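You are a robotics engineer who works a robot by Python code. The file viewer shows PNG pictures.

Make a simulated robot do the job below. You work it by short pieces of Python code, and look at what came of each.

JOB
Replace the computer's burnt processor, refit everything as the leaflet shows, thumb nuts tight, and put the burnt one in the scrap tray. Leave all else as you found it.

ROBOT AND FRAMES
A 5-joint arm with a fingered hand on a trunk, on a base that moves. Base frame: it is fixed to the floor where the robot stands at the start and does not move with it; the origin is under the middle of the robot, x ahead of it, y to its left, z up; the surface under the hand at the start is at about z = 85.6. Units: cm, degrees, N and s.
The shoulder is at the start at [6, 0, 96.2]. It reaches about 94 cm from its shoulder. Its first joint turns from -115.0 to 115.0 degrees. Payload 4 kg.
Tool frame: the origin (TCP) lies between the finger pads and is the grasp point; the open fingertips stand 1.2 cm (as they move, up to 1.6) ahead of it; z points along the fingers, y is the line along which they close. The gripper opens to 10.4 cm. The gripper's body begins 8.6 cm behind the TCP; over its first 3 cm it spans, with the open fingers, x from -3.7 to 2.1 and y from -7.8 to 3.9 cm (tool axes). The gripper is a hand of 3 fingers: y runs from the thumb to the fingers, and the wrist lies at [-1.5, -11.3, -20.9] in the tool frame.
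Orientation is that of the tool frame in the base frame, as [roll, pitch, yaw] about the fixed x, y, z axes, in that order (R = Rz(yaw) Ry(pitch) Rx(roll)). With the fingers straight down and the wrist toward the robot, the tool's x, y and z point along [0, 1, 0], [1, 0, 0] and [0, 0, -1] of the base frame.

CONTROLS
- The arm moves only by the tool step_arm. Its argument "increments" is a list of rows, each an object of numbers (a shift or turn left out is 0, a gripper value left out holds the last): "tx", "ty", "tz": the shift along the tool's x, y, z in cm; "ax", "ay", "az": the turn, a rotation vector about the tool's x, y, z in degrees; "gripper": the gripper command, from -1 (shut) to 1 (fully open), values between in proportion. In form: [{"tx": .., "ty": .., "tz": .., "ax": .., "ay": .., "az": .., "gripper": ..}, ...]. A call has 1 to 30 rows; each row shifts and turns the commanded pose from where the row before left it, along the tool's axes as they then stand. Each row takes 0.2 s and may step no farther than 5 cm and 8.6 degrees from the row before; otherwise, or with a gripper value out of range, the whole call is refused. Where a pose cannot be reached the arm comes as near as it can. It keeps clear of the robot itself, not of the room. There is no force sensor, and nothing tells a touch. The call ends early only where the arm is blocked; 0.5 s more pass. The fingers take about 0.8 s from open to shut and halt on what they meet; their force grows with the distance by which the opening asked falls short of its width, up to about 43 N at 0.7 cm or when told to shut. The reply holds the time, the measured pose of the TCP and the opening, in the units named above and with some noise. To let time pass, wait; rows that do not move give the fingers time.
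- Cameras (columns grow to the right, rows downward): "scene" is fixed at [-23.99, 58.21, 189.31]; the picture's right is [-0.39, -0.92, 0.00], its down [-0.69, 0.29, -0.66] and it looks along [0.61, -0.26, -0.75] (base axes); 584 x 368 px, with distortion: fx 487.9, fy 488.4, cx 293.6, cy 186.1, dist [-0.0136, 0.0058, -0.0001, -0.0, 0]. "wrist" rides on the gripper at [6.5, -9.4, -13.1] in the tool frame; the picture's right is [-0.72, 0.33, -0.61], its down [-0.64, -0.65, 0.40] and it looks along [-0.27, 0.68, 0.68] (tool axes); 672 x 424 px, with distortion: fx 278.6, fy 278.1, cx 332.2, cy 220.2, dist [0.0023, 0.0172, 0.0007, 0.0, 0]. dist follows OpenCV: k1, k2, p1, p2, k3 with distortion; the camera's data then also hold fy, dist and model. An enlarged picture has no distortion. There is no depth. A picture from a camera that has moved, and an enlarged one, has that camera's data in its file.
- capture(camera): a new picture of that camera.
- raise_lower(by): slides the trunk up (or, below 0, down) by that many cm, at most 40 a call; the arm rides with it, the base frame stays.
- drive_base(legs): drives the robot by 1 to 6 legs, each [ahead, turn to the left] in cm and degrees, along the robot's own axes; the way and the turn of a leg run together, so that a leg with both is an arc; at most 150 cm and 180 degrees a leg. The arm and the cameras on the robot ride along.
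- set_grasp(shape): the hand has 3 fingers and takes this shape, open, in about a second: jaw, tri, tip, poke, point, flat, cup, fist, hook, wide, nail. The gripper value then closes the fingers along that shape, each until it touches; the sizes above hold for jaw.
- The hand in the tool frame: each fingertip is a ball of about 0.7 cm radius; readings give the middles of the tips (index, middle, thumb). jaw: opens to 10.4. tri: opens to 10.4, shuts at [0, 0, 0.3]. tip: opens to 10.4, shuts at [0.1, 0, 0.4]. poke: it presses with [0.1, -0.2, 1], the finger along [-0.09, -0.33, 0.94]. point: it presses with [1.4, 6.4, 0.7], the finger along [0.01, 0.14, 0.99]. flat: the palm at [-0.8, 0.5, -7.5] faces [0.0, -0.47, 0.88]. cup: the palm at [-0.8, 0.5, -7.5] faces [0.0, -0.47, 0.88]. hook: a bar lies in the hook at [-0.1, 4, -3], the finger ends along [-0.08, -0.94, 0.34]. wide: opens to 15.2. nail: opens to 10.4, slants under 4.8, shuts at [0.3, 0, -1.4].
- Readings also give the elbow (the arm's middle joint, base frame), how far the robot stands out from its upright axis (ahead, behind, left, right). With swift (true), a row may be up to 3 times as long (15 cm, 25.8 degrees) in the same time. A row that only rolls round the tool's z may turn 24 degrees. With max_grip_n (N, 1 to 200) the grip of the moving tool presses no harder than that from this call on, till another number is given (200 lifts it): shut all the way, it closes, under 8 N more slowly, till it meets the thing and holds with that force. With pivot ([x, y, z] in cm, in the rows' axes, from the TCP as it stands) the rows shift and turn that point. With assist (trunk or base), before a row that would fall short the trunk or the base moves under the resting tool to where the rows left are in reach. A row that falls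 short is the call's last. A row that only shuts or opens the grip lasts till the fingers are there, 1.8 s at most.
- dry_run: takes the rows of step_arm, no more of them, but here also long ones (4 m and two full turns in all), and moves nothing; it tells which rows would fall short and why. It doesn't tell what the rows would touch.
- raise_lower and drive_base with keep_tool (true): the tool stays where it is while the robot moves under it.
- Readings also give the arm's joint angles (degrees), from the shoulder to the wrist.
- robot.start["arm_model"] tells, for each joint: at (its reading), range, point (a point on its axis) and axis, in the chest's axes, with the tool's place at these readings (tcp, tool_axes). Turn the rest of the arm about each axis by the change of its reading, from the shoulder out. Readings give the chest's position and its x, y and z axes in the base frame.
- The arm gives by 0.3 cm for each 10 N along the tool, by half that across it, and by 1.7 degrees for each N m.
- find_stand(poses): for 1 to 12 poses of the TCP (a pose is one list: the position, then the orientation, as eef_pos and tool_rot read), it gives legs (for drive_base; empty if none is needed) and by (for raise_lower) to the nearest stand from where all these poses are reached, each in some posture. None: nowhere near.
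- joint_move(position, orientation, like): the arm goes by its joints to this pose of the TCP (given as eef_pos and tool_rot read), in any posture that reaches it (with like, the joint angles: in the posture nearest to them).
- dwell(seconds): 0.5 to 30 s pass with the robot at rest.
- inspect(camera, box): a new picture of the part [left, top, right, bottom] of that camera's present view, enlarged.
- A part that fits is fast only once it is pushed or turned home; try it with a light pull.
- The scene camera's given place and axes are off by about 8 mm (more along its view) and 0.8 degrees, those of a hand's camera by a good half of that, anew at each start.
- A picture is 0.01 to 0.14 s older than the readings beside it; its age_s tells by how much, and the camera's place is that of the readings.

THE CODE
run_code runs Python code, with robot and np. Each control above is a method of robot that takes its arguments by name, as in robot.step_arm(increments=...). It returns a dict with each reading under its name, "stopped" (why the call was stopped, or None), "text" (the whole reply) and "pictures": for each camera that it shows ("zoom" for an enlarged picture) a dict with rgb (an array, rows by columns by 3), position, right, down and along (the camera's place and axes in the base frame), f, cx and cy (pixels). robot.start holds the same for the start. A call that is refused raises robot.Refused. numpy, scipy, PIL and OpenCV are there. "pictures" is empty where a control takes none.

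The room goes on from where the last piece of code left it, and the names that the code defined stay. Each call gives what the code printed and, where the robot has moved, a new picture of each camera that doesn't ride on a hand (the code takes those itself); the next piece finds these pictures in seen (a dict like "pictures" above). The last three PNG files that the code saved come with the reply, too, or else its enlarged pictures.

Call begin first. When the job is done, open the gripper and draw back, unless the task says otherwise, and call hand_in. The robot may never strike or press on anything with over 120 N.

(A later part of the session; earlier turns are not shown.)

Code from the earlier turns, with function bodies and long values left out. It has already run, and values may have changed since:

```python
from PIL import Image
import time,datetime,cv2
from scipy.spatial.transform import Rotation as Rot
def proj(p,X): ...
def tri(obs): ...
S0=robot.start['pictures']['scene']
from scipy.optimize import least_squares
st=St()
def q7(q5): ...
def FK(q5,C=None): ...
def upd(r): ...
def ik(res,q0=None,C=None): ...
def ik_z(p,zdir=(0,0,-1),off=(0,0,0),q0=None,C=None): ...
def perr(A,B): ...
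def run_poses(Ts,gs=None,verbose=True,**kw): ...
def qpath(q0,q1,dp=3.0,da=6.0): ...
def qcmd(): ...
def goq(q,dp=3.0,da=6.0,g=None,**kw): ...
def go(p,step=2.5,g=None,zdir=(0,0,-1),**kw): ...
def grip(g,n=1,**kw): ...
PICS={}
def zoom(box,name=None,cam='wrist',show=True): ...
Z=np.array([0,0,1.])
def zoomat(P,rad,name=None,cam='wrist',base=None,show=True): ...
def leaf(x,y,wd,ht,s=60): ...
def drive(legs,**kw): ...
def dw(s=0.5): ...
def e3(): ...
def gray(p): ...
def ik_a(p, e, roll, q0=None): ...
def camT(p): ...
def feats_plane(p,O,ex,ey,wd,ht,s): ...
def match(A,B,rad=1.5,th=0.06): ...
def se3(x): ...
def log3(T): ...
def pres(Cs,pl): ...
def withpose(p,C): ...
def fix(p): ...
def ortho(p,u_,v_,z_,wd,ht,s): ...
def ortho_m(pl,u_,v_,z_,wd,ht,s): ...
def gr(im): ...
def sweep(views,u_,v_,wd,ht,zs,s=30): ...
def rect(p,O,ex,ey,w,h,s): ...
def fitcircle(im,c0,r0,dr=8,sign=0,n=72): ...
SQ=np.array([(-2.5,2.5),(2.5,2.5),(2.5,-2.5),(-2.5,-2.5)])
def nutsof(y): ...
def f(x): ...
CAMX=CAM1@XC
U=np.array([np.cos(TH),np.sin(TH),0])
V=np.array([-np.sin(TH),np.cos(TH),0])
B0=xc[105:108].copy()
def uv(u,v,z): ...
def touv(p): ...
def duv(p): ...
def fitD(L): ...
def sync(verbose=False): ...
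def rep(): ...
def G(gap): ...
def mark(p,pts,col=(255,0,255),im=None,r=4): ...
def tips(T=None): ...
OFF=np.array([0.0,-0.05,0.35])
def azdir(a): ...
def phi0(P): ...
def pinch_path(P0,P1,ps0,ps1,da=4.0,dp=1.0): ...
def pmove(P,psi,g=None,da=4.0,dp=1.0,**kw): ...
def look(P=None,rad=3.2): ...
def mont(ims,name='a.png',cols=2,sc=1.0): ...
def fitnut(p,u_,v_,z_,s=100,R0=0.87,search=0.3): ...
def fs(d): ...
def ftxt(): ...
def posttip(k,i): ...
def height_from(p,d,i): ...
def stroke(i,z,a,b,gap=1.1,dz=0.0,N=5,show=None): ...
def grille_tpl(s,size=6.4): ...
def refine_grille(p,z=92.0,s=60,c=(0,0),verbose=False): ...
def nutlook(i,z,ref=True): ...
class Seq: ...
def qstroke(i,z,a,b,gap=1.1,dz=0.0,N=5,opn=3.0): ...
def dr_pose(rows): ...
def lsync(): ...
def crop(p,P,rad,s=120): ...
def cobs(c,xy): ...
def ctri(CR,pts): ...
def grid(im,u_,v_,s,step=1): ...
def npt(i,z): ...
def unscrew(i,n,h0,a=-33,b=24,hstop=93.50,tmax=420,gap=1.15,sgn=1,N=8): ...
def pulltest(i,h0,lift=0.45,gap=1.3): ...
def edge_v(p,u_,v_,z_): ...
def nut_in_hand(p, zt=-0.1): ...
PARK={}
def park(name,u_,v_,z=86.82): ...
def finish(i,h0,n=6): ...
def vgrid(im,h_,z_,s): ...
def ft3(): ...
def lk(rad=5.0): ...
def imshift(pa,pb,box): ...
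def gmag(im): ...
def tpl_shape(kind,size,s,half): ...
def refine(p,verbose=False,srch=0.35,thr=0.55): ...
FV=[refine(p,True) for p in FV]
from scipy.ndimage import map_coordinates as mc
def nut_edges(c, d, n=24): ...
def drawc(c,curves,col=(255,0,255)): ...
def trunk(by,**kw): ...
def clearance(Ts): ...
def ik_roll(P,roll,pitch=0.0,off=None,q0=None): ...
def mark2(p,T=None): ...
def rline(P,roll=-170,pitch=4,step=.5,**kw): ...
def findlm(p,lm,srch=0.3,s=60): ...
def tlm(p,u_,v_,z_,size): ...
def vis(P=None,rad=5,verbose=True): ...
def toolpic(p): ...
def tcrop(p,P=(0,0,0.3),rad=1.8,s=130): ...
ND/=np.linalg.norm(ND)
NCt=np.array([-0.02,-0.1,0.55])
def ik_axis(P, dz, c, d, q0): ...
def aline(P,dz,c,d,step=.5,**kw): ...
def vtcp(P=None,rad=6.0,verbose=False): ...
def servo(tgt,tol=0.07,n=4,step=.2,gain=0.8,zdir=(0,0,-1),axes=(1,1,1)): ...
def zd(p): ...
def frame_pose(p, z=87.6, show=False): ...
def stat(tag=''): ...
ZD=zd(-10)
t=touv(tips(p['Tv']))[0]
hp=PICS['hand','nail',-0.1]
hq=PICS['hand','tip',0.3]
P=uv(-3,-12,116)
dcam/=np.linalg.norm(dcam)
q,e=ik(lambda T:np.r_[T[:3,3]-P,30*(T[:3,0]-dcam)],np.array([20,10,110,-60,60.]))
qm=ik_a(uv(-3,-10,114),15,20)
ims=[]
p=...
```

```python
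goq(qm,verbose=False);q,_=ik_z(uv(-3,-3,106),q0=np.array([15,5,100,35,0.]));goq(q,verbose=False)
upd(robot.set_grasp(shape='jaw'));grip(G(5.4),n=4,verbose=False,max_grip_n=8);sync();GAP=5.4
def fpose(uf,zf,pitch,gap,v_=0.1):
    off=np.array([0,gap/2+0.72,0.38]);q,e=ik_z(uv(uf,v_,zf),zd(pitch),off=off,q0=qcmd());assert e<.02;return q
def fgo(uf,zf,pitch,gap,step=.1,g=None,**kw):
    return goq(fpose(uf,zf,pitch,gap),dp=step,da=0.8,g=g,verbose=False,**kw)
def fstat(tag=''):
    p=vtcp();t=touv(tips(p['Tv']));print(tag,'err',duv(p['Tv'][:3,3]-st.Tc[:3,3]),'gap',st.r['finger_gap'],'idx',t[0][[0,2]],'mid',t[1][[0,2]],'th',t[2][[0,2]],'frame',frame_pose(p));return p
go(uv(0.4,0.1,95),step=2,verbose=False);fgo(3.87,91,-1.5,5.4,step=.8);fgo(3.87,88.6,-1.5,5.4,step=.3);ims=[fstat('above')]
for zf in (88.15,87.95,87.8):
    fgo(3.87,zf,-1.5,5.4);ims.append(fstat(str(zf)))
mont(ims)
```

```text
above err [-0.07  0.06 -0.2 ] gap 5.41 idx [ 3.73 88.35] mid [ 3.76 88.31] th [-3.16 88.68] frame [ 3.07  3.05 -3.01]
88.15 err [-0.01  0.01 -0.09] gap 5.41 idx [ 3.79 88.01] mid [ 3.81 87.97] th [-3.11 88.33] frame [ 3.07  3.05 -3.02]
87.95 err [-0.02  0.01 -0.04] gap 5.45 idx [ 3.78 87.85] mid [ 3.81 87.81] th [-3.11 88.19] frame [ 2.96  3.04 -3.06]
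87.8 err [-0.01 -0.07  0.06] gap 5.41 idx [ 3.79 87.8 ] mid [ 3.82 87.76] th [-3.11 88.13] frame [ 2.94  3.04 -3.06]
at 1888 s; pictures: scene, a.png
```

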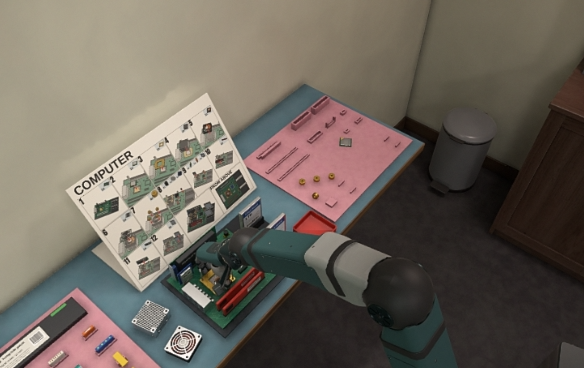

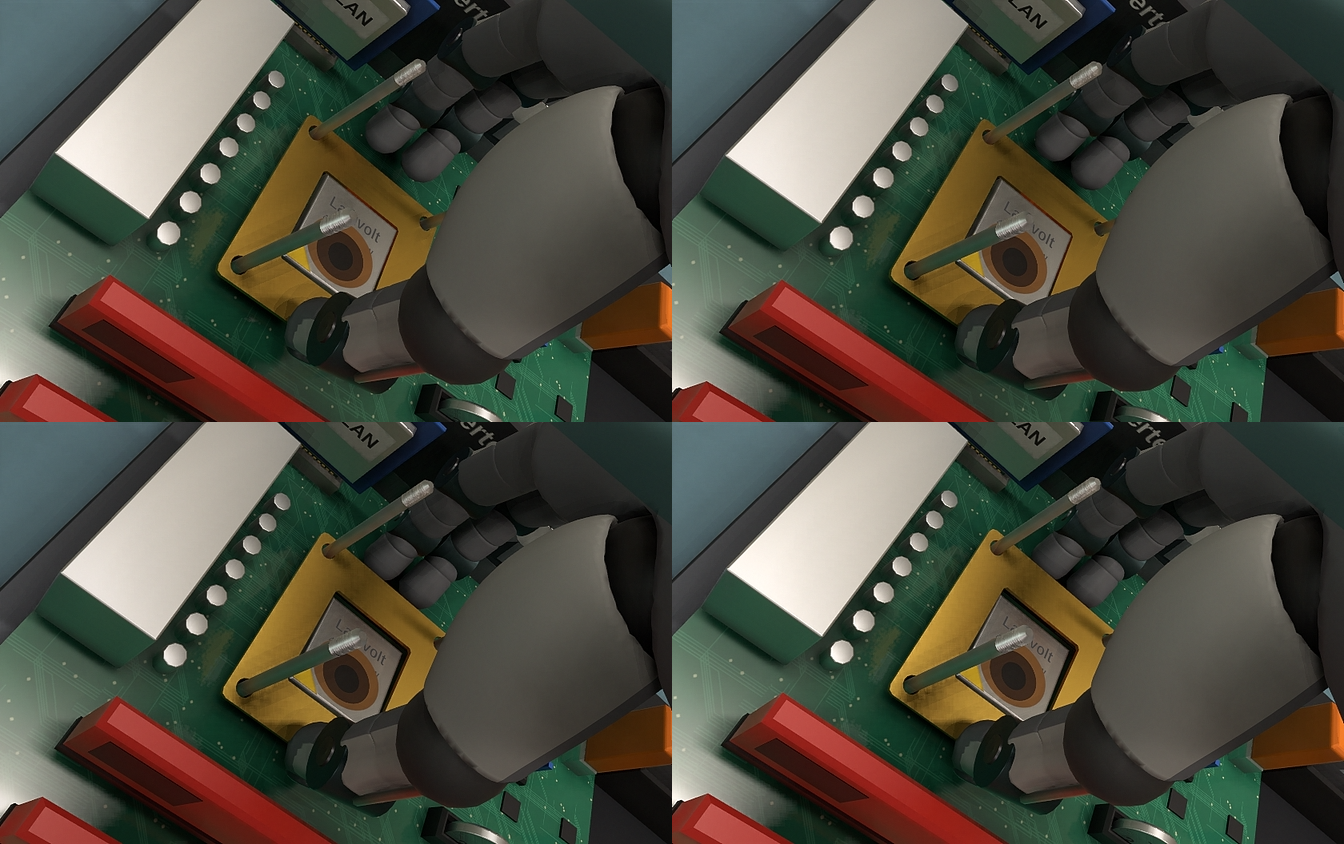

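```python
def frame_fit(p,x0,show=None):
    # fit u,v,z,pitch,roll,yaw of the frame's top face from its edges
    im=np.asarray(p['rgb']).astype(np.float32);gold=cv2.GaussianBlur((im[...,0]-im[...,2])/(im.sum(2)+30),(0,0),1.0)
    gx=cv2.Sobel(gold,cv2.CV_32F,1,0)/8;gy=cv2.Sobel(gold,cv2.CV_32F,0,1)/8
    t=np.linspace(-2.7,2.7,19);ti=np.linspace(-1.4,1.4,9);o=np.ones_like(t);oi=np.ones_like(ti);H=3.02;h=1.63
    P=np.vstack([np.c_[t,H*o],np.c_[H*o,t],np.c_[t,-H*o],np.c_[-H*o,t],np.c_[ti,h*oi],np.c_[h*oi,ti],np.c_[ti,-h*oi],np.c_[-h*oi,ti]])
    N=np.vstack([np.tile(n,(19,1)) for n in ((0,1),(1,0),(0,-1),(-1,0))]+[np.tile(n,(9,1)) for n in ((0,-1),(-1,0),(0,1),(1,0))]).astype(float)
    a=np.linspace(0,2*np.pi,12,endpoint=False);c=np.c_[np.cos(a),np.sin(a)]
    P=np.vstack([P]+[s+0.245*c for s in SQ]);N=np.vstack([N]+[-c]*4)
    def W(x,Q):
        R=Rot.from_euler('xyz',[x[4],-x[3],x[5]],degrees=True).as_matrix();Y=np.c_[Q,np.zeros(len(Q))]@R.T+x[:3];return B0+Y[:,:1]*U+Y[:,1:2]*V+Y[:,2:]*Z
    x=np.array(x0,float)
    for rng_ in (12,7,4,3):
        A=proj(p,W(x,P));Tn=np.c_[-N[:,1],N[:,0]];Bt=proj(p,W(x,P+0.02*Tn))-A;n=np.c_[Bt[:,1],-Bt[:,0]];n/=np.linalg.norm(n,axis=1)[:,None]
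        n*=np.sign(((proj(p,W(x,P+0.02*N))-A)*n).sum(1))[:,None];ds=np.arange(-rng_,rng_+.01,.25);Q=A[:,None]+ds[None,:,None]*n[:,None]
        g=-(mc(gx,[Q[...,1],Q[...,0]],order=1)*n[:,:1]+mc(gy,[Q[...,1],Q[...,0]],order=1)*n[:,1:]);k=g.argmax(1);ok=g.max(1)>0.02;E=A+ds[k][:,None]*n
        s=least_squares(lambda y:np.r_[((proj(p,W(y,P))-E)*n).sum(1)[ok],(y-x0)/np.array([1,1,1,8,8,5])],x,loss='cauchy',f_scale=0.7);x=s.x
    inl=(np.abs(s.fun[:-6])<1.0).sum()
    o=np.asarray(p['rgb']).astype(np.uint8).copy()
    for a_ in proj(p,W(x,P)): cv2.circle(o,(int(round(a_[0])),int(round(a_[1]))),1,(255,0,255),-1)
    return x,inl,o
FX=np.array([0,0,87.9,8,0,0.]);FX,inl,o=frame_fit(ims[-1],FX);print(FX,inl);ims=[o]
def fstat(tag='',dz=0):
    global FX
    p=vtcp();t=touv(tips(p['Tv']));FX,inl,o=frame_fit(p,FX+[0,0,dz,0,0,0])
    print(tag,'err',duv(p['Tv'][:3,3]-st.Tc[:3,3]),'gap',st.r['finger_gap'],'idx',t[0][[0,2]],'mid',t[1][[0,2]],'th',t[2][[0,2]],'frame',FX,inl);return o
fgo(3.58,87.85,-1.5,5.4);fstat('in')
grip(G(5.0),n=4,verbose=False);ims.append(fstat('closed'))
for zf in (88.15,88.45):
    fgo(3.36,zf,-1.5,5.0);ims.append(fstat(str(zf),0.15))
mont(ims)
```

```text
[-0.1   0.1  87.95  6.55  0.3   0.05] 53
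in err [-0.01 -0.05 -0.05] gap 5.44 idx [ 3.51 87.75] mid [ 3.62 87.72] th [-3.38 88.14] frame [ 0.03  0.04 87.71  8.15  0.38  0.34] 54
closed err [ 0.02 -0.07 -0.04] gap 4.55 idx [ 3.26 87.8 ] mid [ 3.23 87.77] th [-2.71 88.08] frame [ 0.08  0.03 87.89 13.65  0.56  0.43] 60
88.15 err [ 0.02 -0.04 -0.22] gap 4.58 idx [ 3.35 87.87] mid [ 3.21 87.88] th [-2.81 88.15] frame [-0.06  0.1  88.15 11.42  0.11  0.09] 61
88.45 err [ 0.02 -0.03 -0.22] gap 5.05 idx [ 3.54 88.15] mid [ 3.47 88.23] th [-3.07 88.45] frame [ 0.07  0.04 87.91 13.82  0.57  0.53] 57
at 1892 s; pictures: scene, a.png
```

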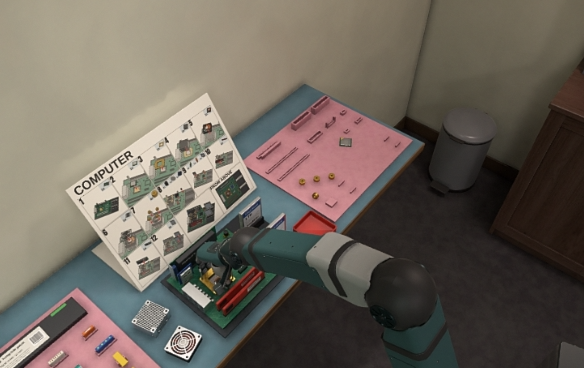

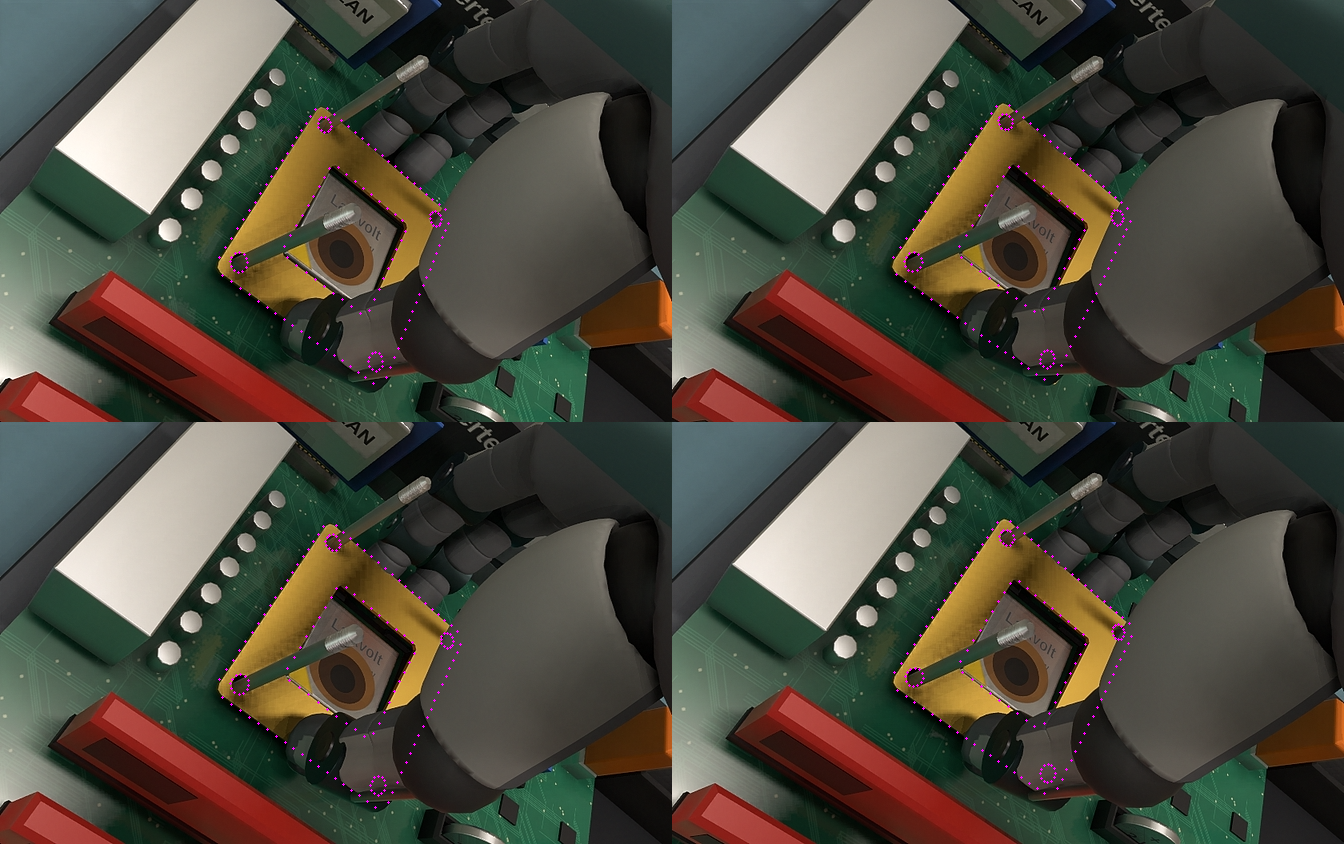

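```python
fgo(3.5,88.0,-1.5,5.0);fgo(3.85,88.1,-1.5,5.0);fgo(3.85,89.3,-1.5,5.0,step=.2);go(uv(0.2,0,96),step=1,verbose=False)
upd(robot.set_grasp(shape='tip'));grip(G(6.2),n=4,verbose=False);sync()
FX=np.array([0,0,87.6,0,0,0.]);ims=[]
def fstat(tag='',dz=0):
    global FX
    p=vtcp();t=touv(tips(p['Tv']));FX,inl,o=frame_fit(p,FX+[0,0,dz,0,0,0])
    print(tag,'err',duv(p['Tv'][:3,3]-st.Tc[:3,3]),'gap',st.r['finger_gap'],'idx',t[0][[0,2]],'th',t[2][[0,2]],'frame',FX,inl,frame_pose(p));return o
for N,gap in ((2,5.8),(3.5,5.75)):
    ZD=zd(0.4)
    go(uv(0.2,0,90),step=.8,zdir=ZD,verbose=False);go(uv(0.17,0,88.5),step=.3,zdir=ZD,verbose=False);go(uv(0.12,0,87.95),step=.12,zdir=ZD,verbose=False);FX=np.array([0,0,87.6,0,0,0.]);fstat('down')
    grip(G(gap),n=8,verbose=False,max_grip_n=N);fstat('closed')
    go(uv(0.1,0,88.6),step=.12,zdir=ZD,verbose=False);ims.append(fstat('lift',0.15))
    if FX[2]>87.85:break
    grip(G(6.2),n=4,verbose=False)
mont(ims)
```

```text
down err [-0.02 -0.06  0.17] gap 6.15 idx [ 3.88 87.75] th [-3.68 87.79] frame [ 0.14  0.   87.42  1.31  0.13  0.38] 67 [ 3.04  3.03 -2.96]
closed err [-0.09 -0.1   0.17] gap 5.84 idx [ 3.6  87.75] th [-3.69 87.81] frame [ 0.09 -0.   87.42  1.23  0.26  0.25] 67 [ 3.03  3.03 -3.01]
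lift err [-0.05 -0.08 -0.09] gap 5.67 idx [ 3.59 88.13] th [-3.66 88.18] frame [ 0.12 -0.02 87.49  0.81 -0.4   0.11] 62 [ 3.01  3.   -2.94]
down err [ 0.03 -0.04  0.17] gap 6.15 idx [ 3.93 87.72] th [-3.7  87.68] frame [ 0.19 -0.04 87.38  1.46  0.41  0.53] 64 [ 3.01  3.   -2.94]
closed err [-0.03 -0.01  0.19] gap 5.7 idx [ 3.65 87.74] th [-3.6  87.86] frame [ 0.11 -0.02 87.4   1.21  0.68  0.34] 57 [ 3.01  3.01 -3.  ]
lift err [ 0.1   0.05 -0.07] gap 5.54 idx [ 3.61 88.11] th [-3.36 88.18] frame [ 0.17 -0.03 87.43  1.04 -0.38  0.09] 70 [ 3.01  3.   -2.91]
at 1919 s; pictures: scene, a.png
```

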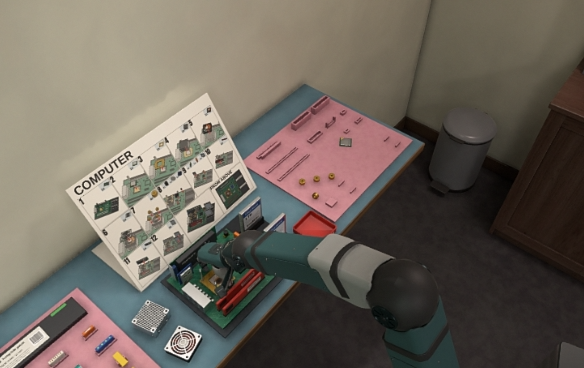

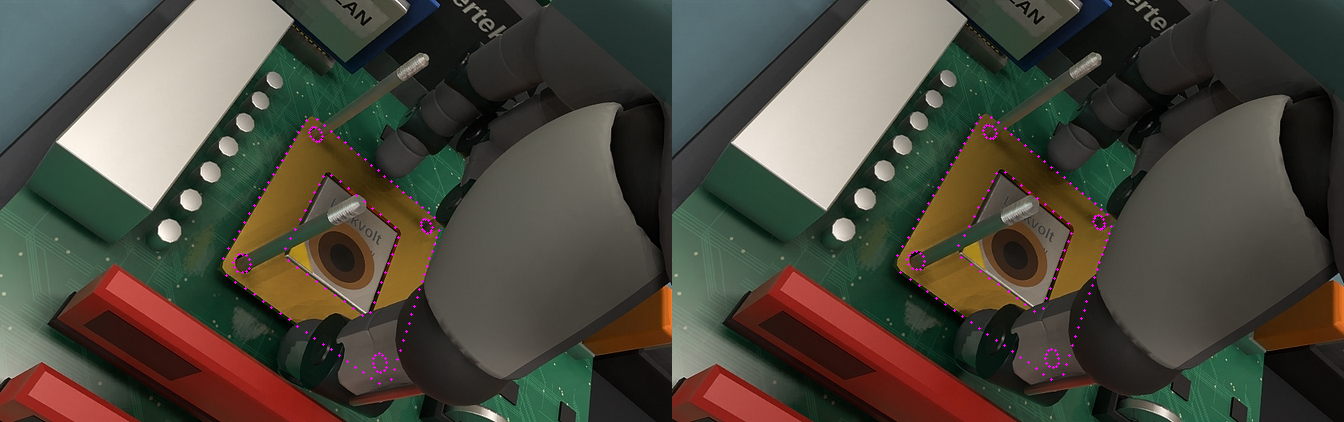

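```python
go(uv(0.17,0,89),step=.3,verbose=False);go(uv(0.17,0,96),step=1,verbose=False);grip(G(3.2),n=2,verbose=False)
go(uv(-1,-3,103),step=3,verbose=False);go(uv(-1,-36,103),step=4,verbose=False);sync()
MV=[]
for pos,e,roll in ((uv(-2,-38,94),50,-30),(uv(3,-41,95),80,0),(uv(-2,-40,94),45,25),(uv(2,-36,95),70,-45)):
    goq(ik_a(pos,e,roll),verbose=False);dw(.5);MV.append(look(uv(0.5,-38.5,86.5),6.5))
for n in ('n3','n2','n1'):
    obs=[]
    for p in MV:
        d=fitnut(p,*PARK[n],86.8,R0=.9)
        if d['score']>3.5:obs.append((p,proj(p,uv(d['u'],d['v'],86.8))[0]))
    if len(obs)>1:X,e=tri(obs);print(n,touv(X),e)
CR=[crop(p,uv(-1,-36,86.3),1.8,100) for p in MV];mont([c[0] for c in CR],cols=4);mont(MV,'b.png',sc=.7)
```

```text
n3 [  5.05 -37.8   86.81] [0.01 0.04 0.09 0.12]
n2 [  2.6  -41.3   86.76] [0.04 0.03 0.05]
n1 [ -0.06 -44.8   86.91] [0.1 0.1]
at 1937 s; pictures: scene, a.png, b.png
```

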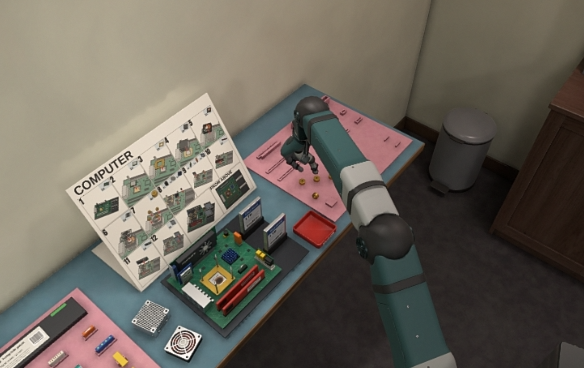

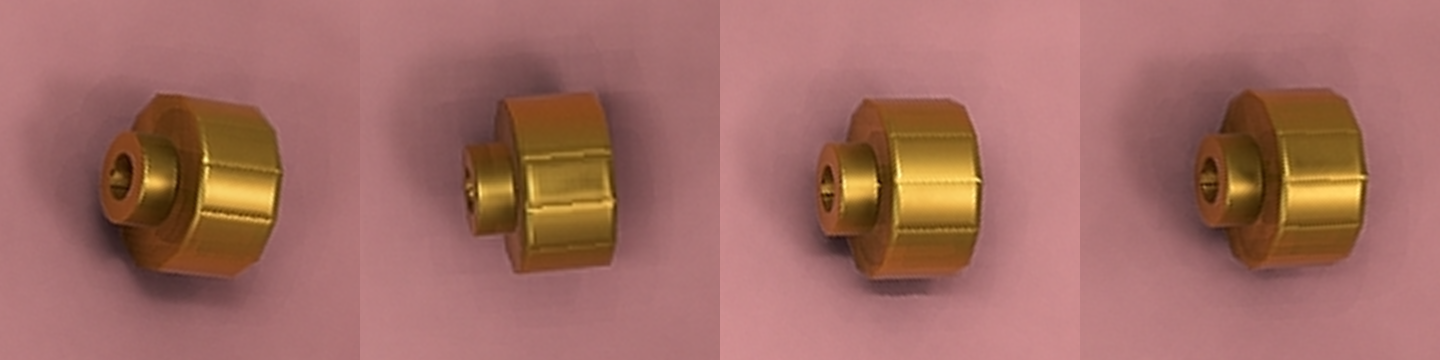

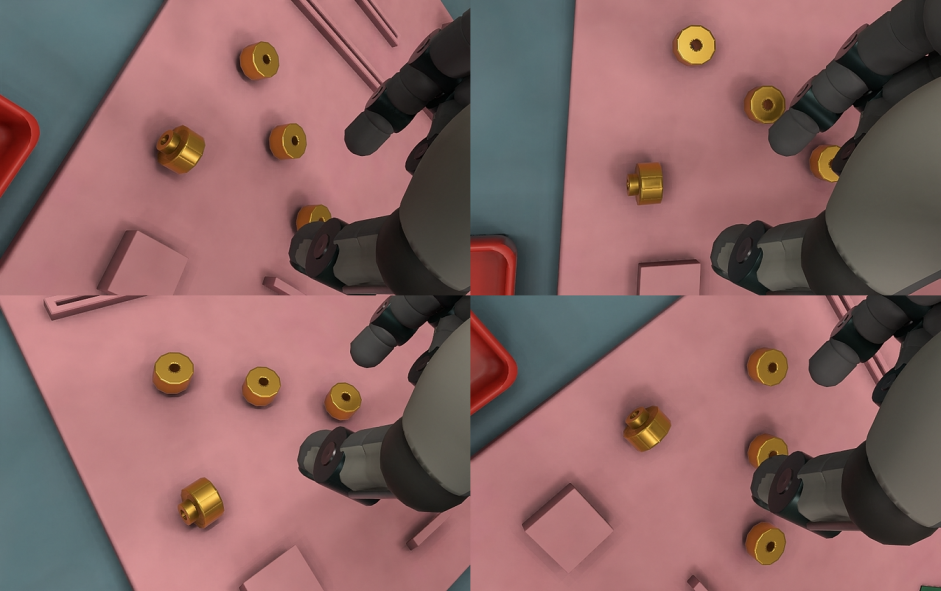

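```python
s_=robot.capture(camera='scene')['pictures']['scene']
Image.fromarray(np.asarray(s_['rgb']).astype(np.uint8)).resize((1168,736),Image.LANCZOS).save('a.png')
z_=zoomat(uv(0,0,88),6,cam='scene',show=False)
Image.fromarray(np.asarray(z_['rgb']).astype(np.uint8)).save('b.png')
print(type(FV),len(FV), OFF)
print([ (touv(p['position'])) for p in FV])
mont([ortho(fix(p),0,0,87.6,12,12,50) for p in FV[:4]],'c.png',cols=2)
import sys; print(sys.version)
```

```text
<class 'list'> 5 [ 0.   -0.05  0.35]
[array([-14.75,   3.48, 111.42]), array([-13.91,   6.64, 110.02]), array([ -0.35,   1.97, 118.22]), array([ -9.56,   3.46, 112.22]), array([ -5.69,   5.39, 114.92])]
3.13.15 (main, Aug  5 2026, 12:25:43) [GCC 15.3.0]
at 1937 s; pictures: a.png, b.png, c.png
```

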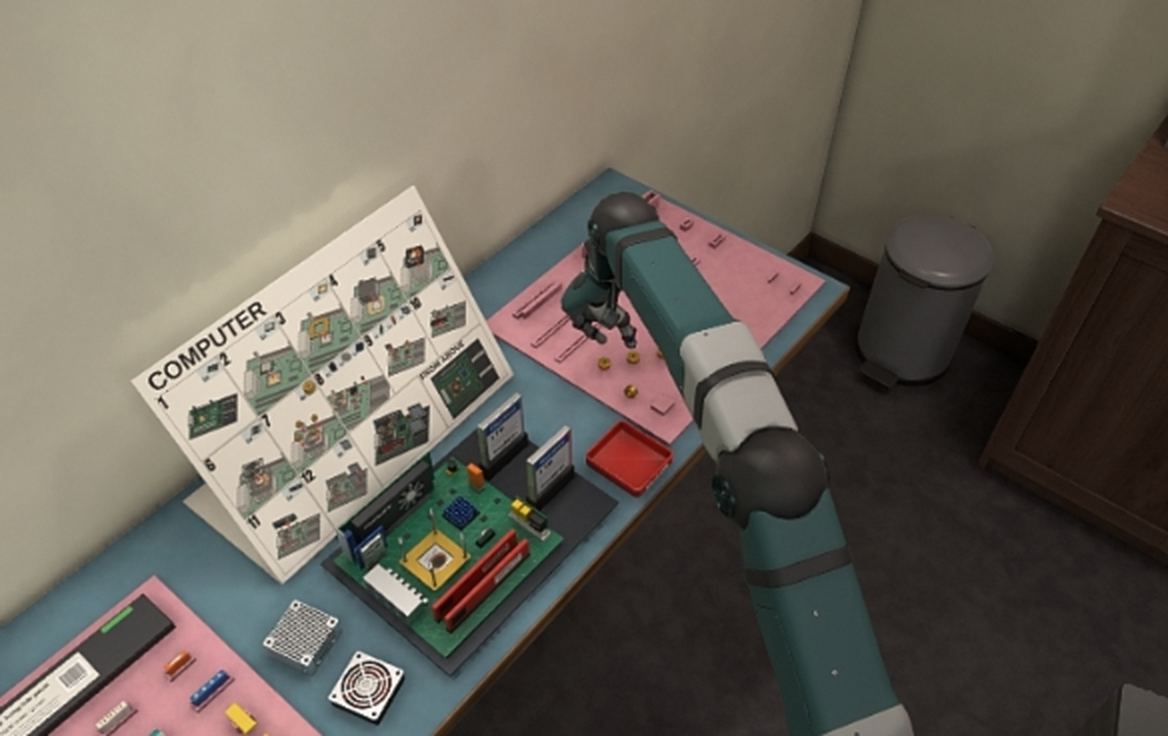

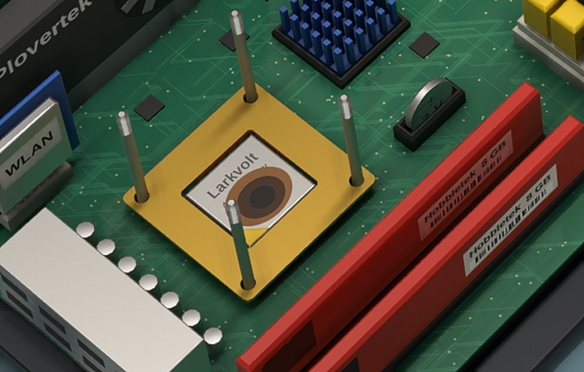

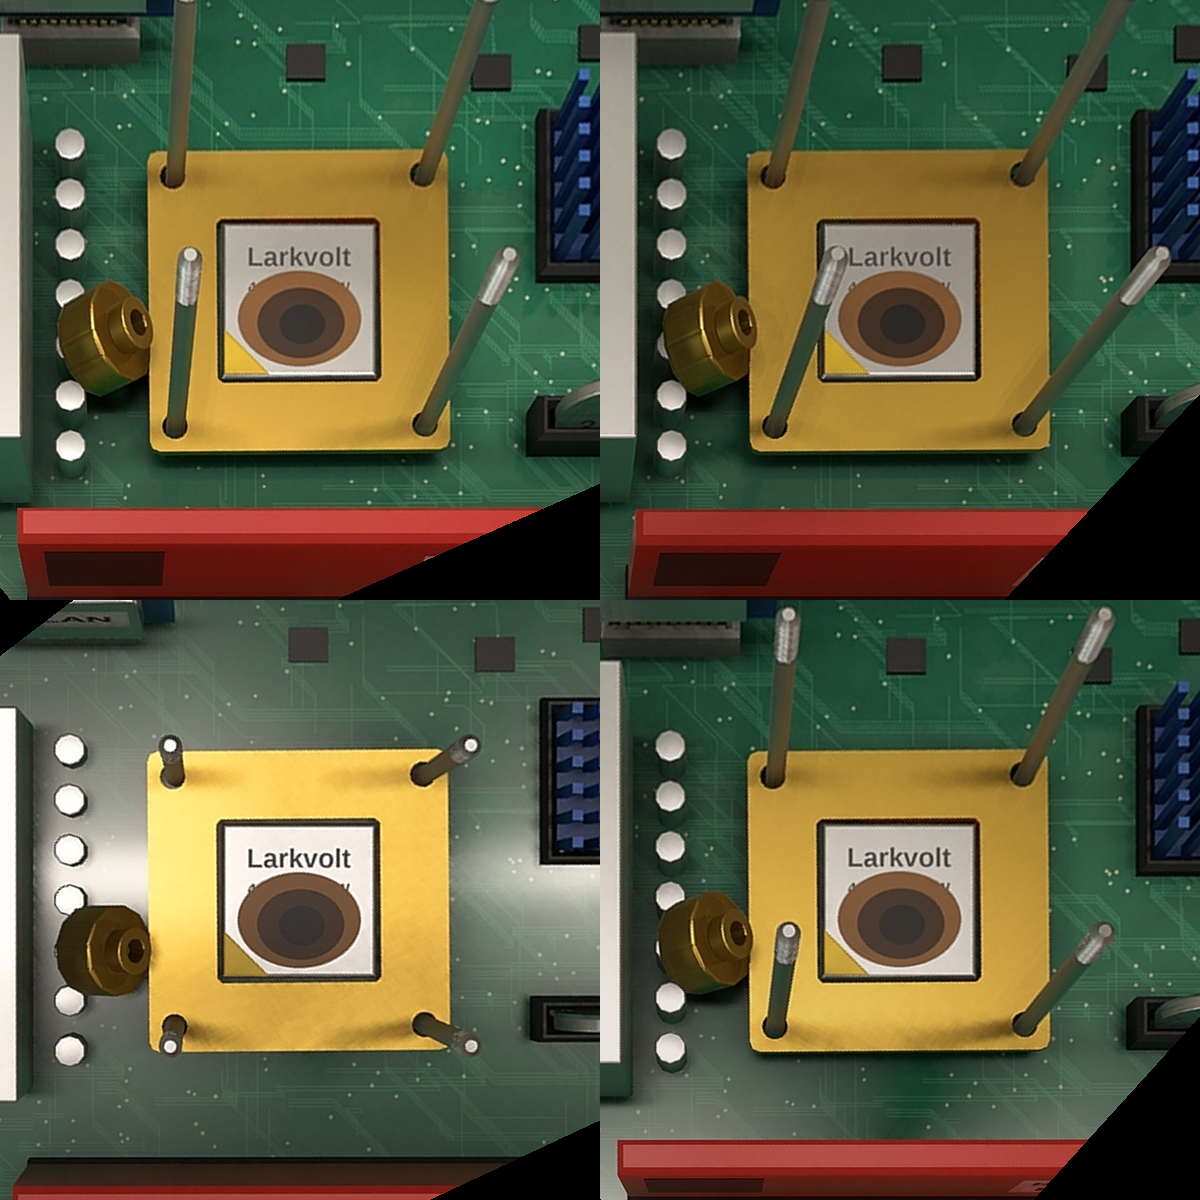

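```python
print(len(MV),len(CR),[touv(p['position']) for p in MV])
c0=uv(-1.03,-36.1,86.35); d0=azdir(97)
print(d0,duv(d0))
print(type(CR[0]), len(CR[0]))
ims=[drawc(c,nut_edges(c0,d0)) for c in CR]
mont(ims,'a.png',cols=min(3,len(ims)))
q,e=ik_axis(c0,0.0,NCt,ND,qcmd())
T=FK(q); print(q,e); print([duv(T[:3,i]) for i in range(3)],touv(T[:3,3]),duv(T[:3,:3]@ND))
q,e=ik_axis(c0,0.98,NCt,ND,q*np.array([1,1,1,1,-1]))
T=FK(q); print(q,e); print([duv(T[:3,i]) for i in range(3)],touv(T[:3,3]),duv(T[:3,:3]@ND))
```

```text
4 4 [array([ -9.45, -25.76, 104.68]), array([  1.61, -31.81, 110.26]), array([ -5.89, -29.3 , 107.97]), array([ -4.03, -26.82, 109.04])]
[-0.56  0.83  0.  ] [-0.12  0.99  0.  ]
<class 'tuple'> 2
[ 45.88  28.38 100.94   1.64 -49.12] 1.4210854715202004e-14
[array([-0.09,  0.82, -0.57]), array([0.99, 0.11, 0.  ]), array([ 0.06, -0.57, -0.82])] [ -0.97 -35.76  86.79] [-0.13  0.99 -0.  ]
[ 51.3   27.79 110.09 -12.67  57.86] 2.4868995751603507e-13
[array([0.71, 0.14, 0.69]), array([ 0.2 , -0.98,  0.  ]), array([ 0.68,  0.14, -0.72])] [ -1.37 -36.27  86.76] [0.19 0.06 0.98]
at 1937 s; pictures: a.png
```

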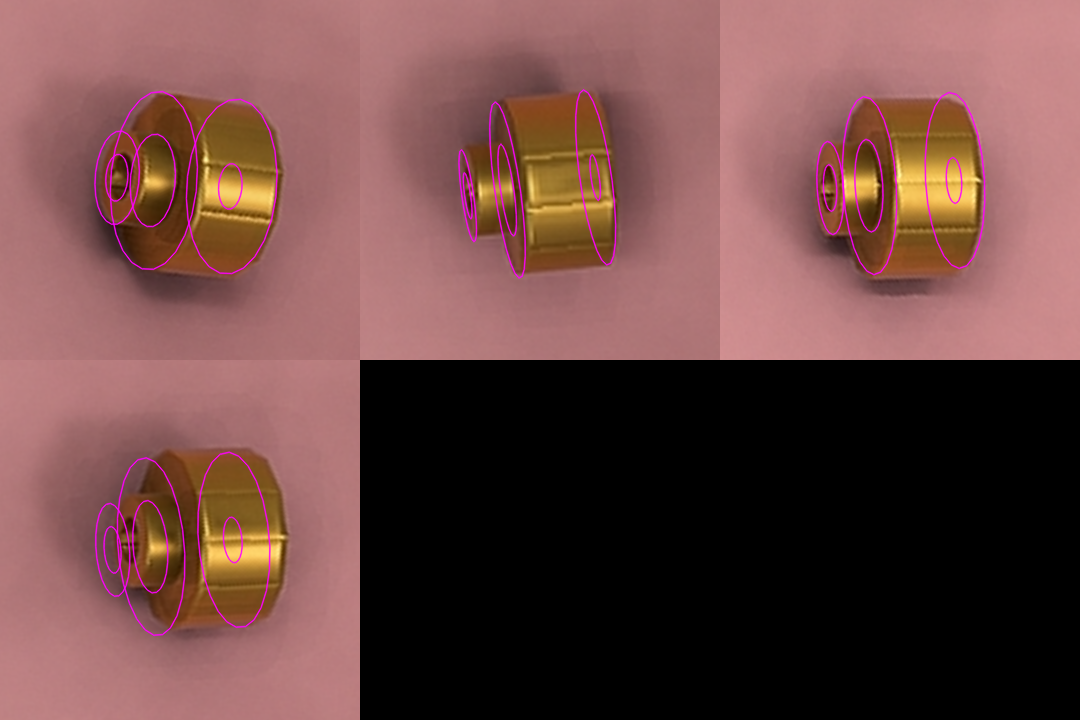

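```python
sync()
cN=np.array([0.07,-0.06,0.42]); 
q,e=ik_axis(c0+Z*5,0.0,cN,ND,(45.88,28.38,100.94,1.64,-49.12)); print(q,e)
Ts=qpath(qcmd(),q); print(clearance(Ts))
goq(q,g=G(3.0))
sync()
aline(c0+Z*1.6,0.0,cN,ND,step=0.8)
dw(0.5)
p=lk(3.0)
cc=crop(p,c0,2.2,120)
im=drawc(cc,nut_edges(c0,d0))
mont([p['rgb'],im],'a.png',cols=2)
print(ft3())
```

```text
[ 46.01  24.32  98.25   8.39 -49.12] 1.4921397450962104e-13
min z 90.8, to leaflet 9.2
t 1938.7 uvz [ -0.96 -35.8   91.7 ] err [ 0.03  0.11 -0.03] [-0.09 -0.09  0.12] gap 2.95 q [ 46.   24.1  98.4   8.3 -49.2]
t 1940.1 uvz [ -0.92 -35.95  88.19] err [ 0.07 -0.03 -0.14] [0.1  0.01 0.18] gap 2.95 q [ 45.9  27.2  99.8   4.  -49.1]
gap 2.95 [ 0.06  2.3   0.52 -0.89 -0.39 -4.72  0.01 -2.31  0.33]
at 1941 s; pictures: scene, a.png
```

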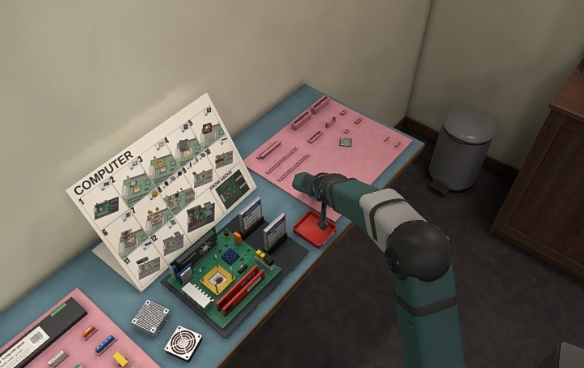

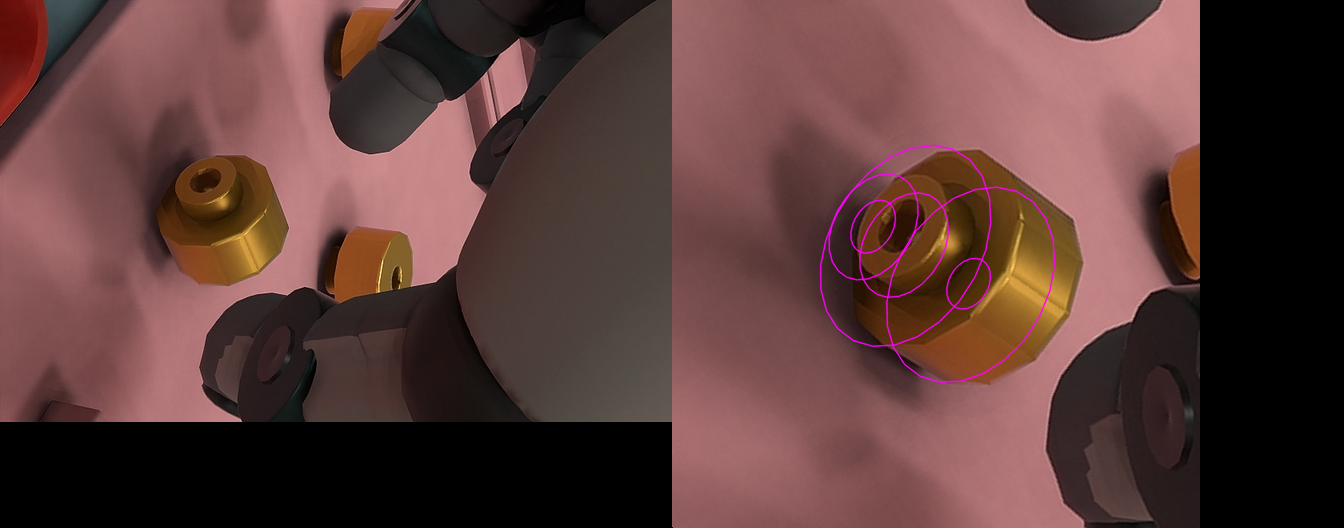

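```python
ims=[]
for k in range(4):
    dw(0.5)
    p=lk(3.0)
    Tt=camT(p)@np.linalg.inv(CAMX)
    print(touv(st.T[:3,3]), touv(Tt[:3,3]), touv(st.Tc[:3,3]), perr(st.Tc,Tt))
    ims.append(drawc(crop(p,c0,1.6,120),nut_edges(c0,d0)))
mont(ims,'a.png',cols=4)
```

```text
[ -0.9  -35.94  88.23] [ -0.83 -36.04  88.34] [ -0.99 -35.91  88.33] (array([ 0.2 , -0.04,  0.01]), array([-0.04,  0.11,  0.19]))
[ -0.9  -35.94  88.23] [ -0.83 -36.04  88.34] [ -0.99 -35.91  88.33] (array([ 0.2 , -0.04,  0.01]), array([-0.04,  0.11,  0.19]))
[ -0.9  -35.94  88.23] [ -0.83 -36.04  88.34] [ -0.99 -35.91  88.33] (array([ 0.2 , -0.04,  0.01]), array([-0.04,  0.12,  0.19]))
[ -0.9  -35.94  88.23] [ -0.83 -36.04  88.34] [ -0.99 -35.91  88.33] (array([ 0.2 , -0.04,  0.01]), array([-0.04,  0.12,  0.19]))
at 1943 s; pictures: scene, a.png
```

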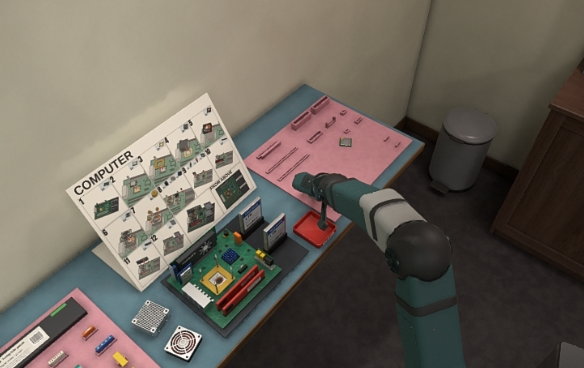

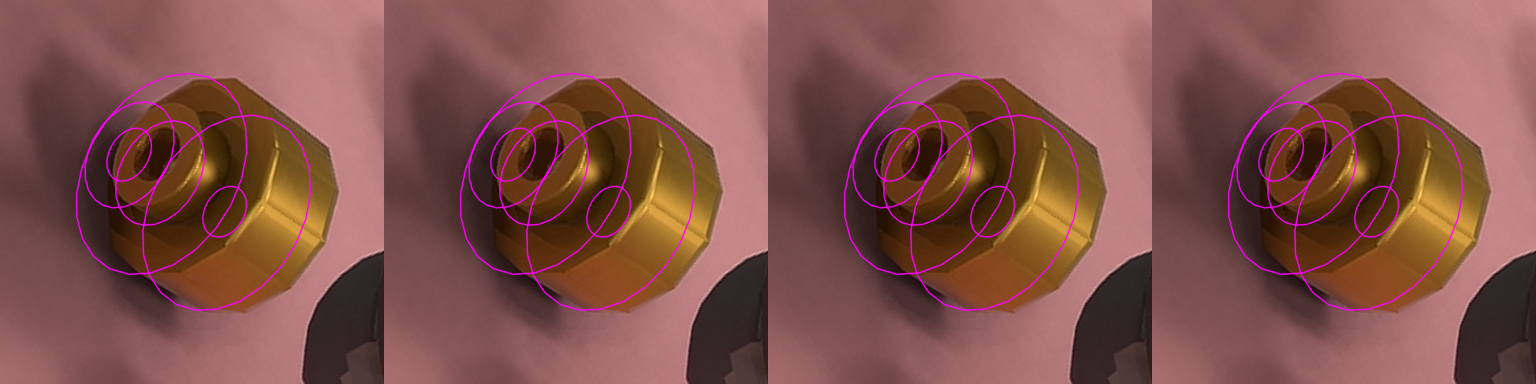

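```python
cc=crop(p,c0,1.6,120)
print(type(cc[1]),len(cc[1]))
O_,ex_,ey_=cc[1][:3]
print(duv(ex_),duv(ey_))
def cshift(cc,dx,dy):
    O_,ex_,ey_=cc[1][:3]; return (ex_*dx+ey_*dy)/120
c1=c0+cshift(cc,27,2)
# express in the tool frame by this picture, and then through the command
Tt=camT(p)@np.linalg.inv(CAMX)
ct=np.linalg.inv(Tt)@np.r_[c1,1]
cw=(st.Tc@ct)[:3]
print(touv(c1),touv(cw))
mont([drawc(crop(p,c0,1.6,120),nut_edges(c1,d0)),drawc(crop(p,c0,1.6,120),nut_edges(c1,azdir(93)))],'a.png',cols=2)
```

```text
<class 'tuple'> 6
[ 0.   -0.61  0.79] [0.81 0.46 0.35]
[ -1.02 -36.23  86.53] [ -1.18 -36.1   86.53]
at 1943 s; pictures: a.png
```

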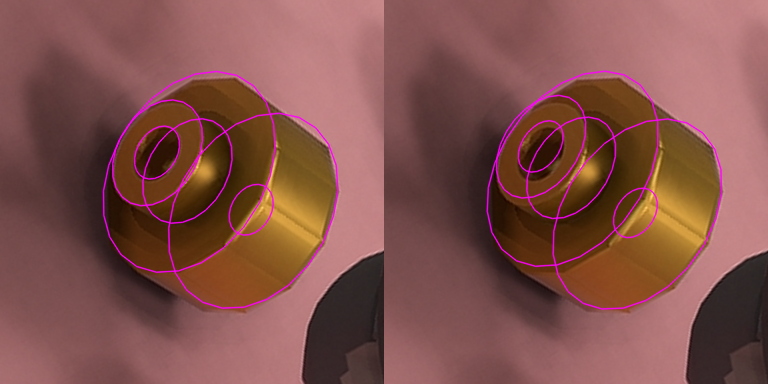

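```python
c2=uv(-1.1,-36.17,86.47)
aline(c2,0.0,cN,ND,step=0.4)
p=lk(3.0)
Tt=camT(p)@np.linalg.inv(CAMX)
def tool_overlay(p,c,d,rad=1.8):
    Tt=camT(p)@np.linalg.inv(CAMX)
    P=(Tt@np.r_[c,1])[:3]
    return drawc(crop(p,P,rad,120),nut_edges(P,Tt[:3,:3]@d))
im1=tool_overlay(p,cN,ND)
grip(G(2.2),1,verbose=False)
grip(G(1.2),3,max_grip_n=5)
print(ft3())
p=lk(3.0); im2=tool_overlay(p,cN,ND)
mont([im1,im2],'a.png',cols=2)
```

```text
t 1943.9 uvz [ -1.   -35.85  86.8 ] err [ 0.06  0.13 -0.05] [0.   0.   0.16] gap 2.95 q [ 46.1  28.3 100.8   1.9 -49.2]
t 1946.0 uvz [ -0.99 -35.87  86.79] err [ 0.07  0.12 -0.06] [0.   0.   0.16] gap 1.43 q [ 46.1  28.3 100.8   1.9 -49.2]
gap 1.43 [-0.02  1.34  0.34 -0.91 -0.45 -5.08  0.01 -1.48  0.27]
at 1946 s; pictures: scene, a.png
```

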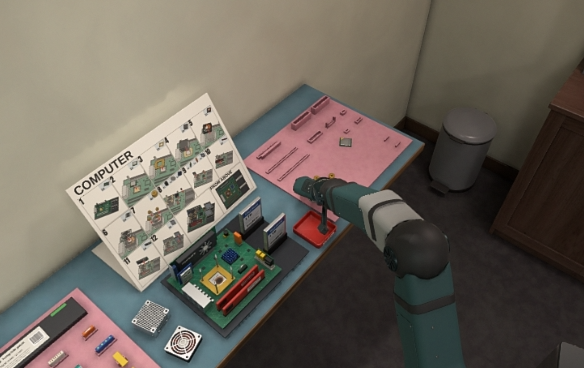

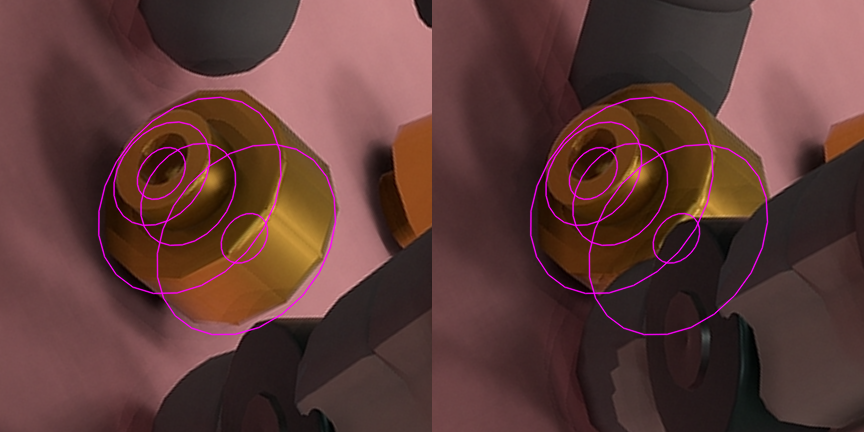

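```python
aline(c2+Z*2.5,0.0,cN,ND,step=0.6)
print(ft3())
# roll through in joint space by continuation
q=qcmd(); Ts=[]
for dz in np.sin(np.radians(np.linspace(0,78,27)))[1:]:
    q,e=ik_axis(c2+Z*2.5,dz,cN,ND,q); Ts.append(FK(q))
print(q,e,clearance(Ts), max(np.linalg.norm(perr(a,b)[1]) for a,b in zip(Ts[:-1],Ts[1:])))
```

```text
t 1947.4 uvz [ -1.04 -35.92  89.32] err [ 0.02  0.06 -0.03] [ 0.01 -0.08  0.12] gap 1.26 q [ 46.   26.1  99.7   5.1 -49.2]
gap 1.26 [ 0.14  1.37  0.44 -0.91 -0.29 -5.51  0.01 -1.48  0.27]
[ 51.35  25.07 109.18  -8.69  57.39] 3.0198066269804258e-12 min z 88.3, to leaflet 11.1 5.223118814236924
at 1947 s; pictures: scene
```

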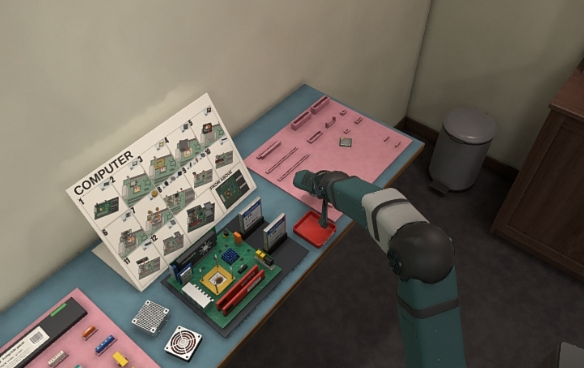

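```python
run_poses(Ts)
sync()
print(ft3())
p=lk(3.0); im2=tool_overlay(p,cN,ND)
mont([p['rgb'],im2],'a.png',cols=2)
```

```text
t 1952.9 uvz [ -1.33 -36.39  89.2 ] err [ 0.09 -0.09 -0.03] [-0.1   0.13  0.06] gap 1.33 q [ 51.4  25.  109.   -8.3  57.3]
gap 1.33 [ 0.14  1.37  0.44 -0.8  -0.25 -5.68 -0.04 -1.29  0.32]
at 1953 s; pictures: scene, a.png
```

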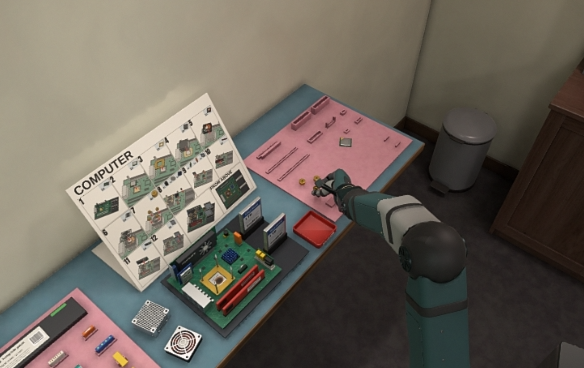

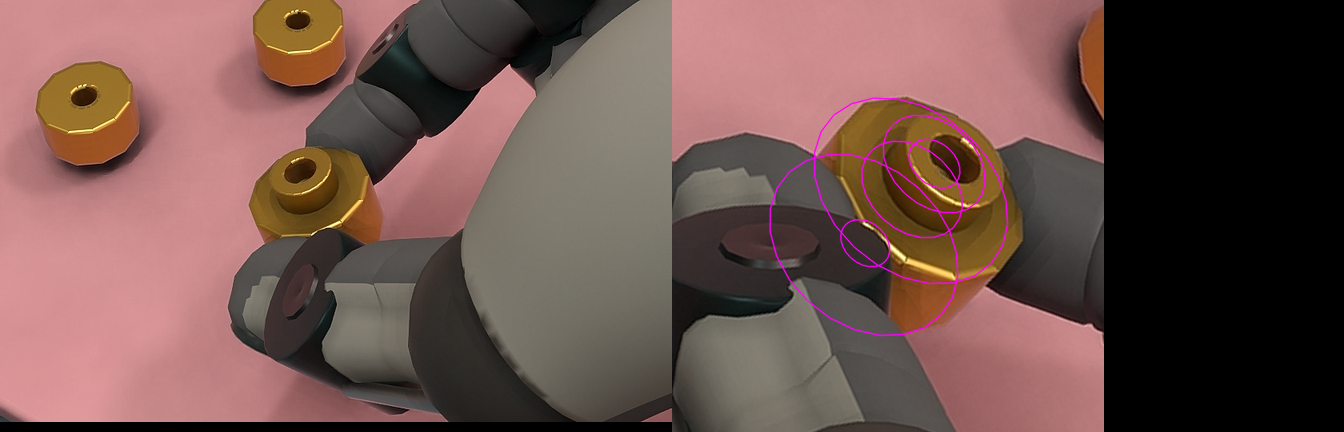

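```python
dzf=np.sin(np.radians(78))
aline(uv(-1.1,-36.17,86.9),dzf,cN,ND,step=0.6)
lsync()
aline(uv(-1.1,-36.17,86.25),dzf,cN,ND,step=0.15)
print(ft3())
p=lk(3.0); a1=p['rgb']
grip(G(2.0),2,verbose=False); grip(G(3.0),2)
print(ft3())
p=lk(3.0)
mont([a1,p['rgb']],'a.png',cols=2)
```

```text
t 1954.1 uvz [ -1.42 -36.43  87.31] err [-0.   -0.13  0.15] [-0.1   0.13  0.06] gap 1.33 q [ 51.4  27.1 109.7 -11.1  57.2]
t 1955.4 uvz [ -1.41 -36.39  86.74] err [ 0.01 -0.09  0.23] [-0.1   0.13  0.06] gap 1.33 q [ 51.4  27.7 109.8 -11.9  57.3]
gap 1.33 [ 0.14  1.37  0.44 -0.8  -0.25 -5.68  0.05 -1.25  0.32]
t 1957.8 uvz [ -1.41 -36.32  86.6 ] err [ 0.01 -0.03  0.09] [-0.08  0.03  0.06] gap 3.28 q [ 51.4  27.8 109.8 -12.   57.3]
gap 3.28 [ 0.03  2.08  0.34 -0.93 -0.38 -5.08  0.08 -1.92  0.27]
at 1958 s; pictures: scene, a.png
```

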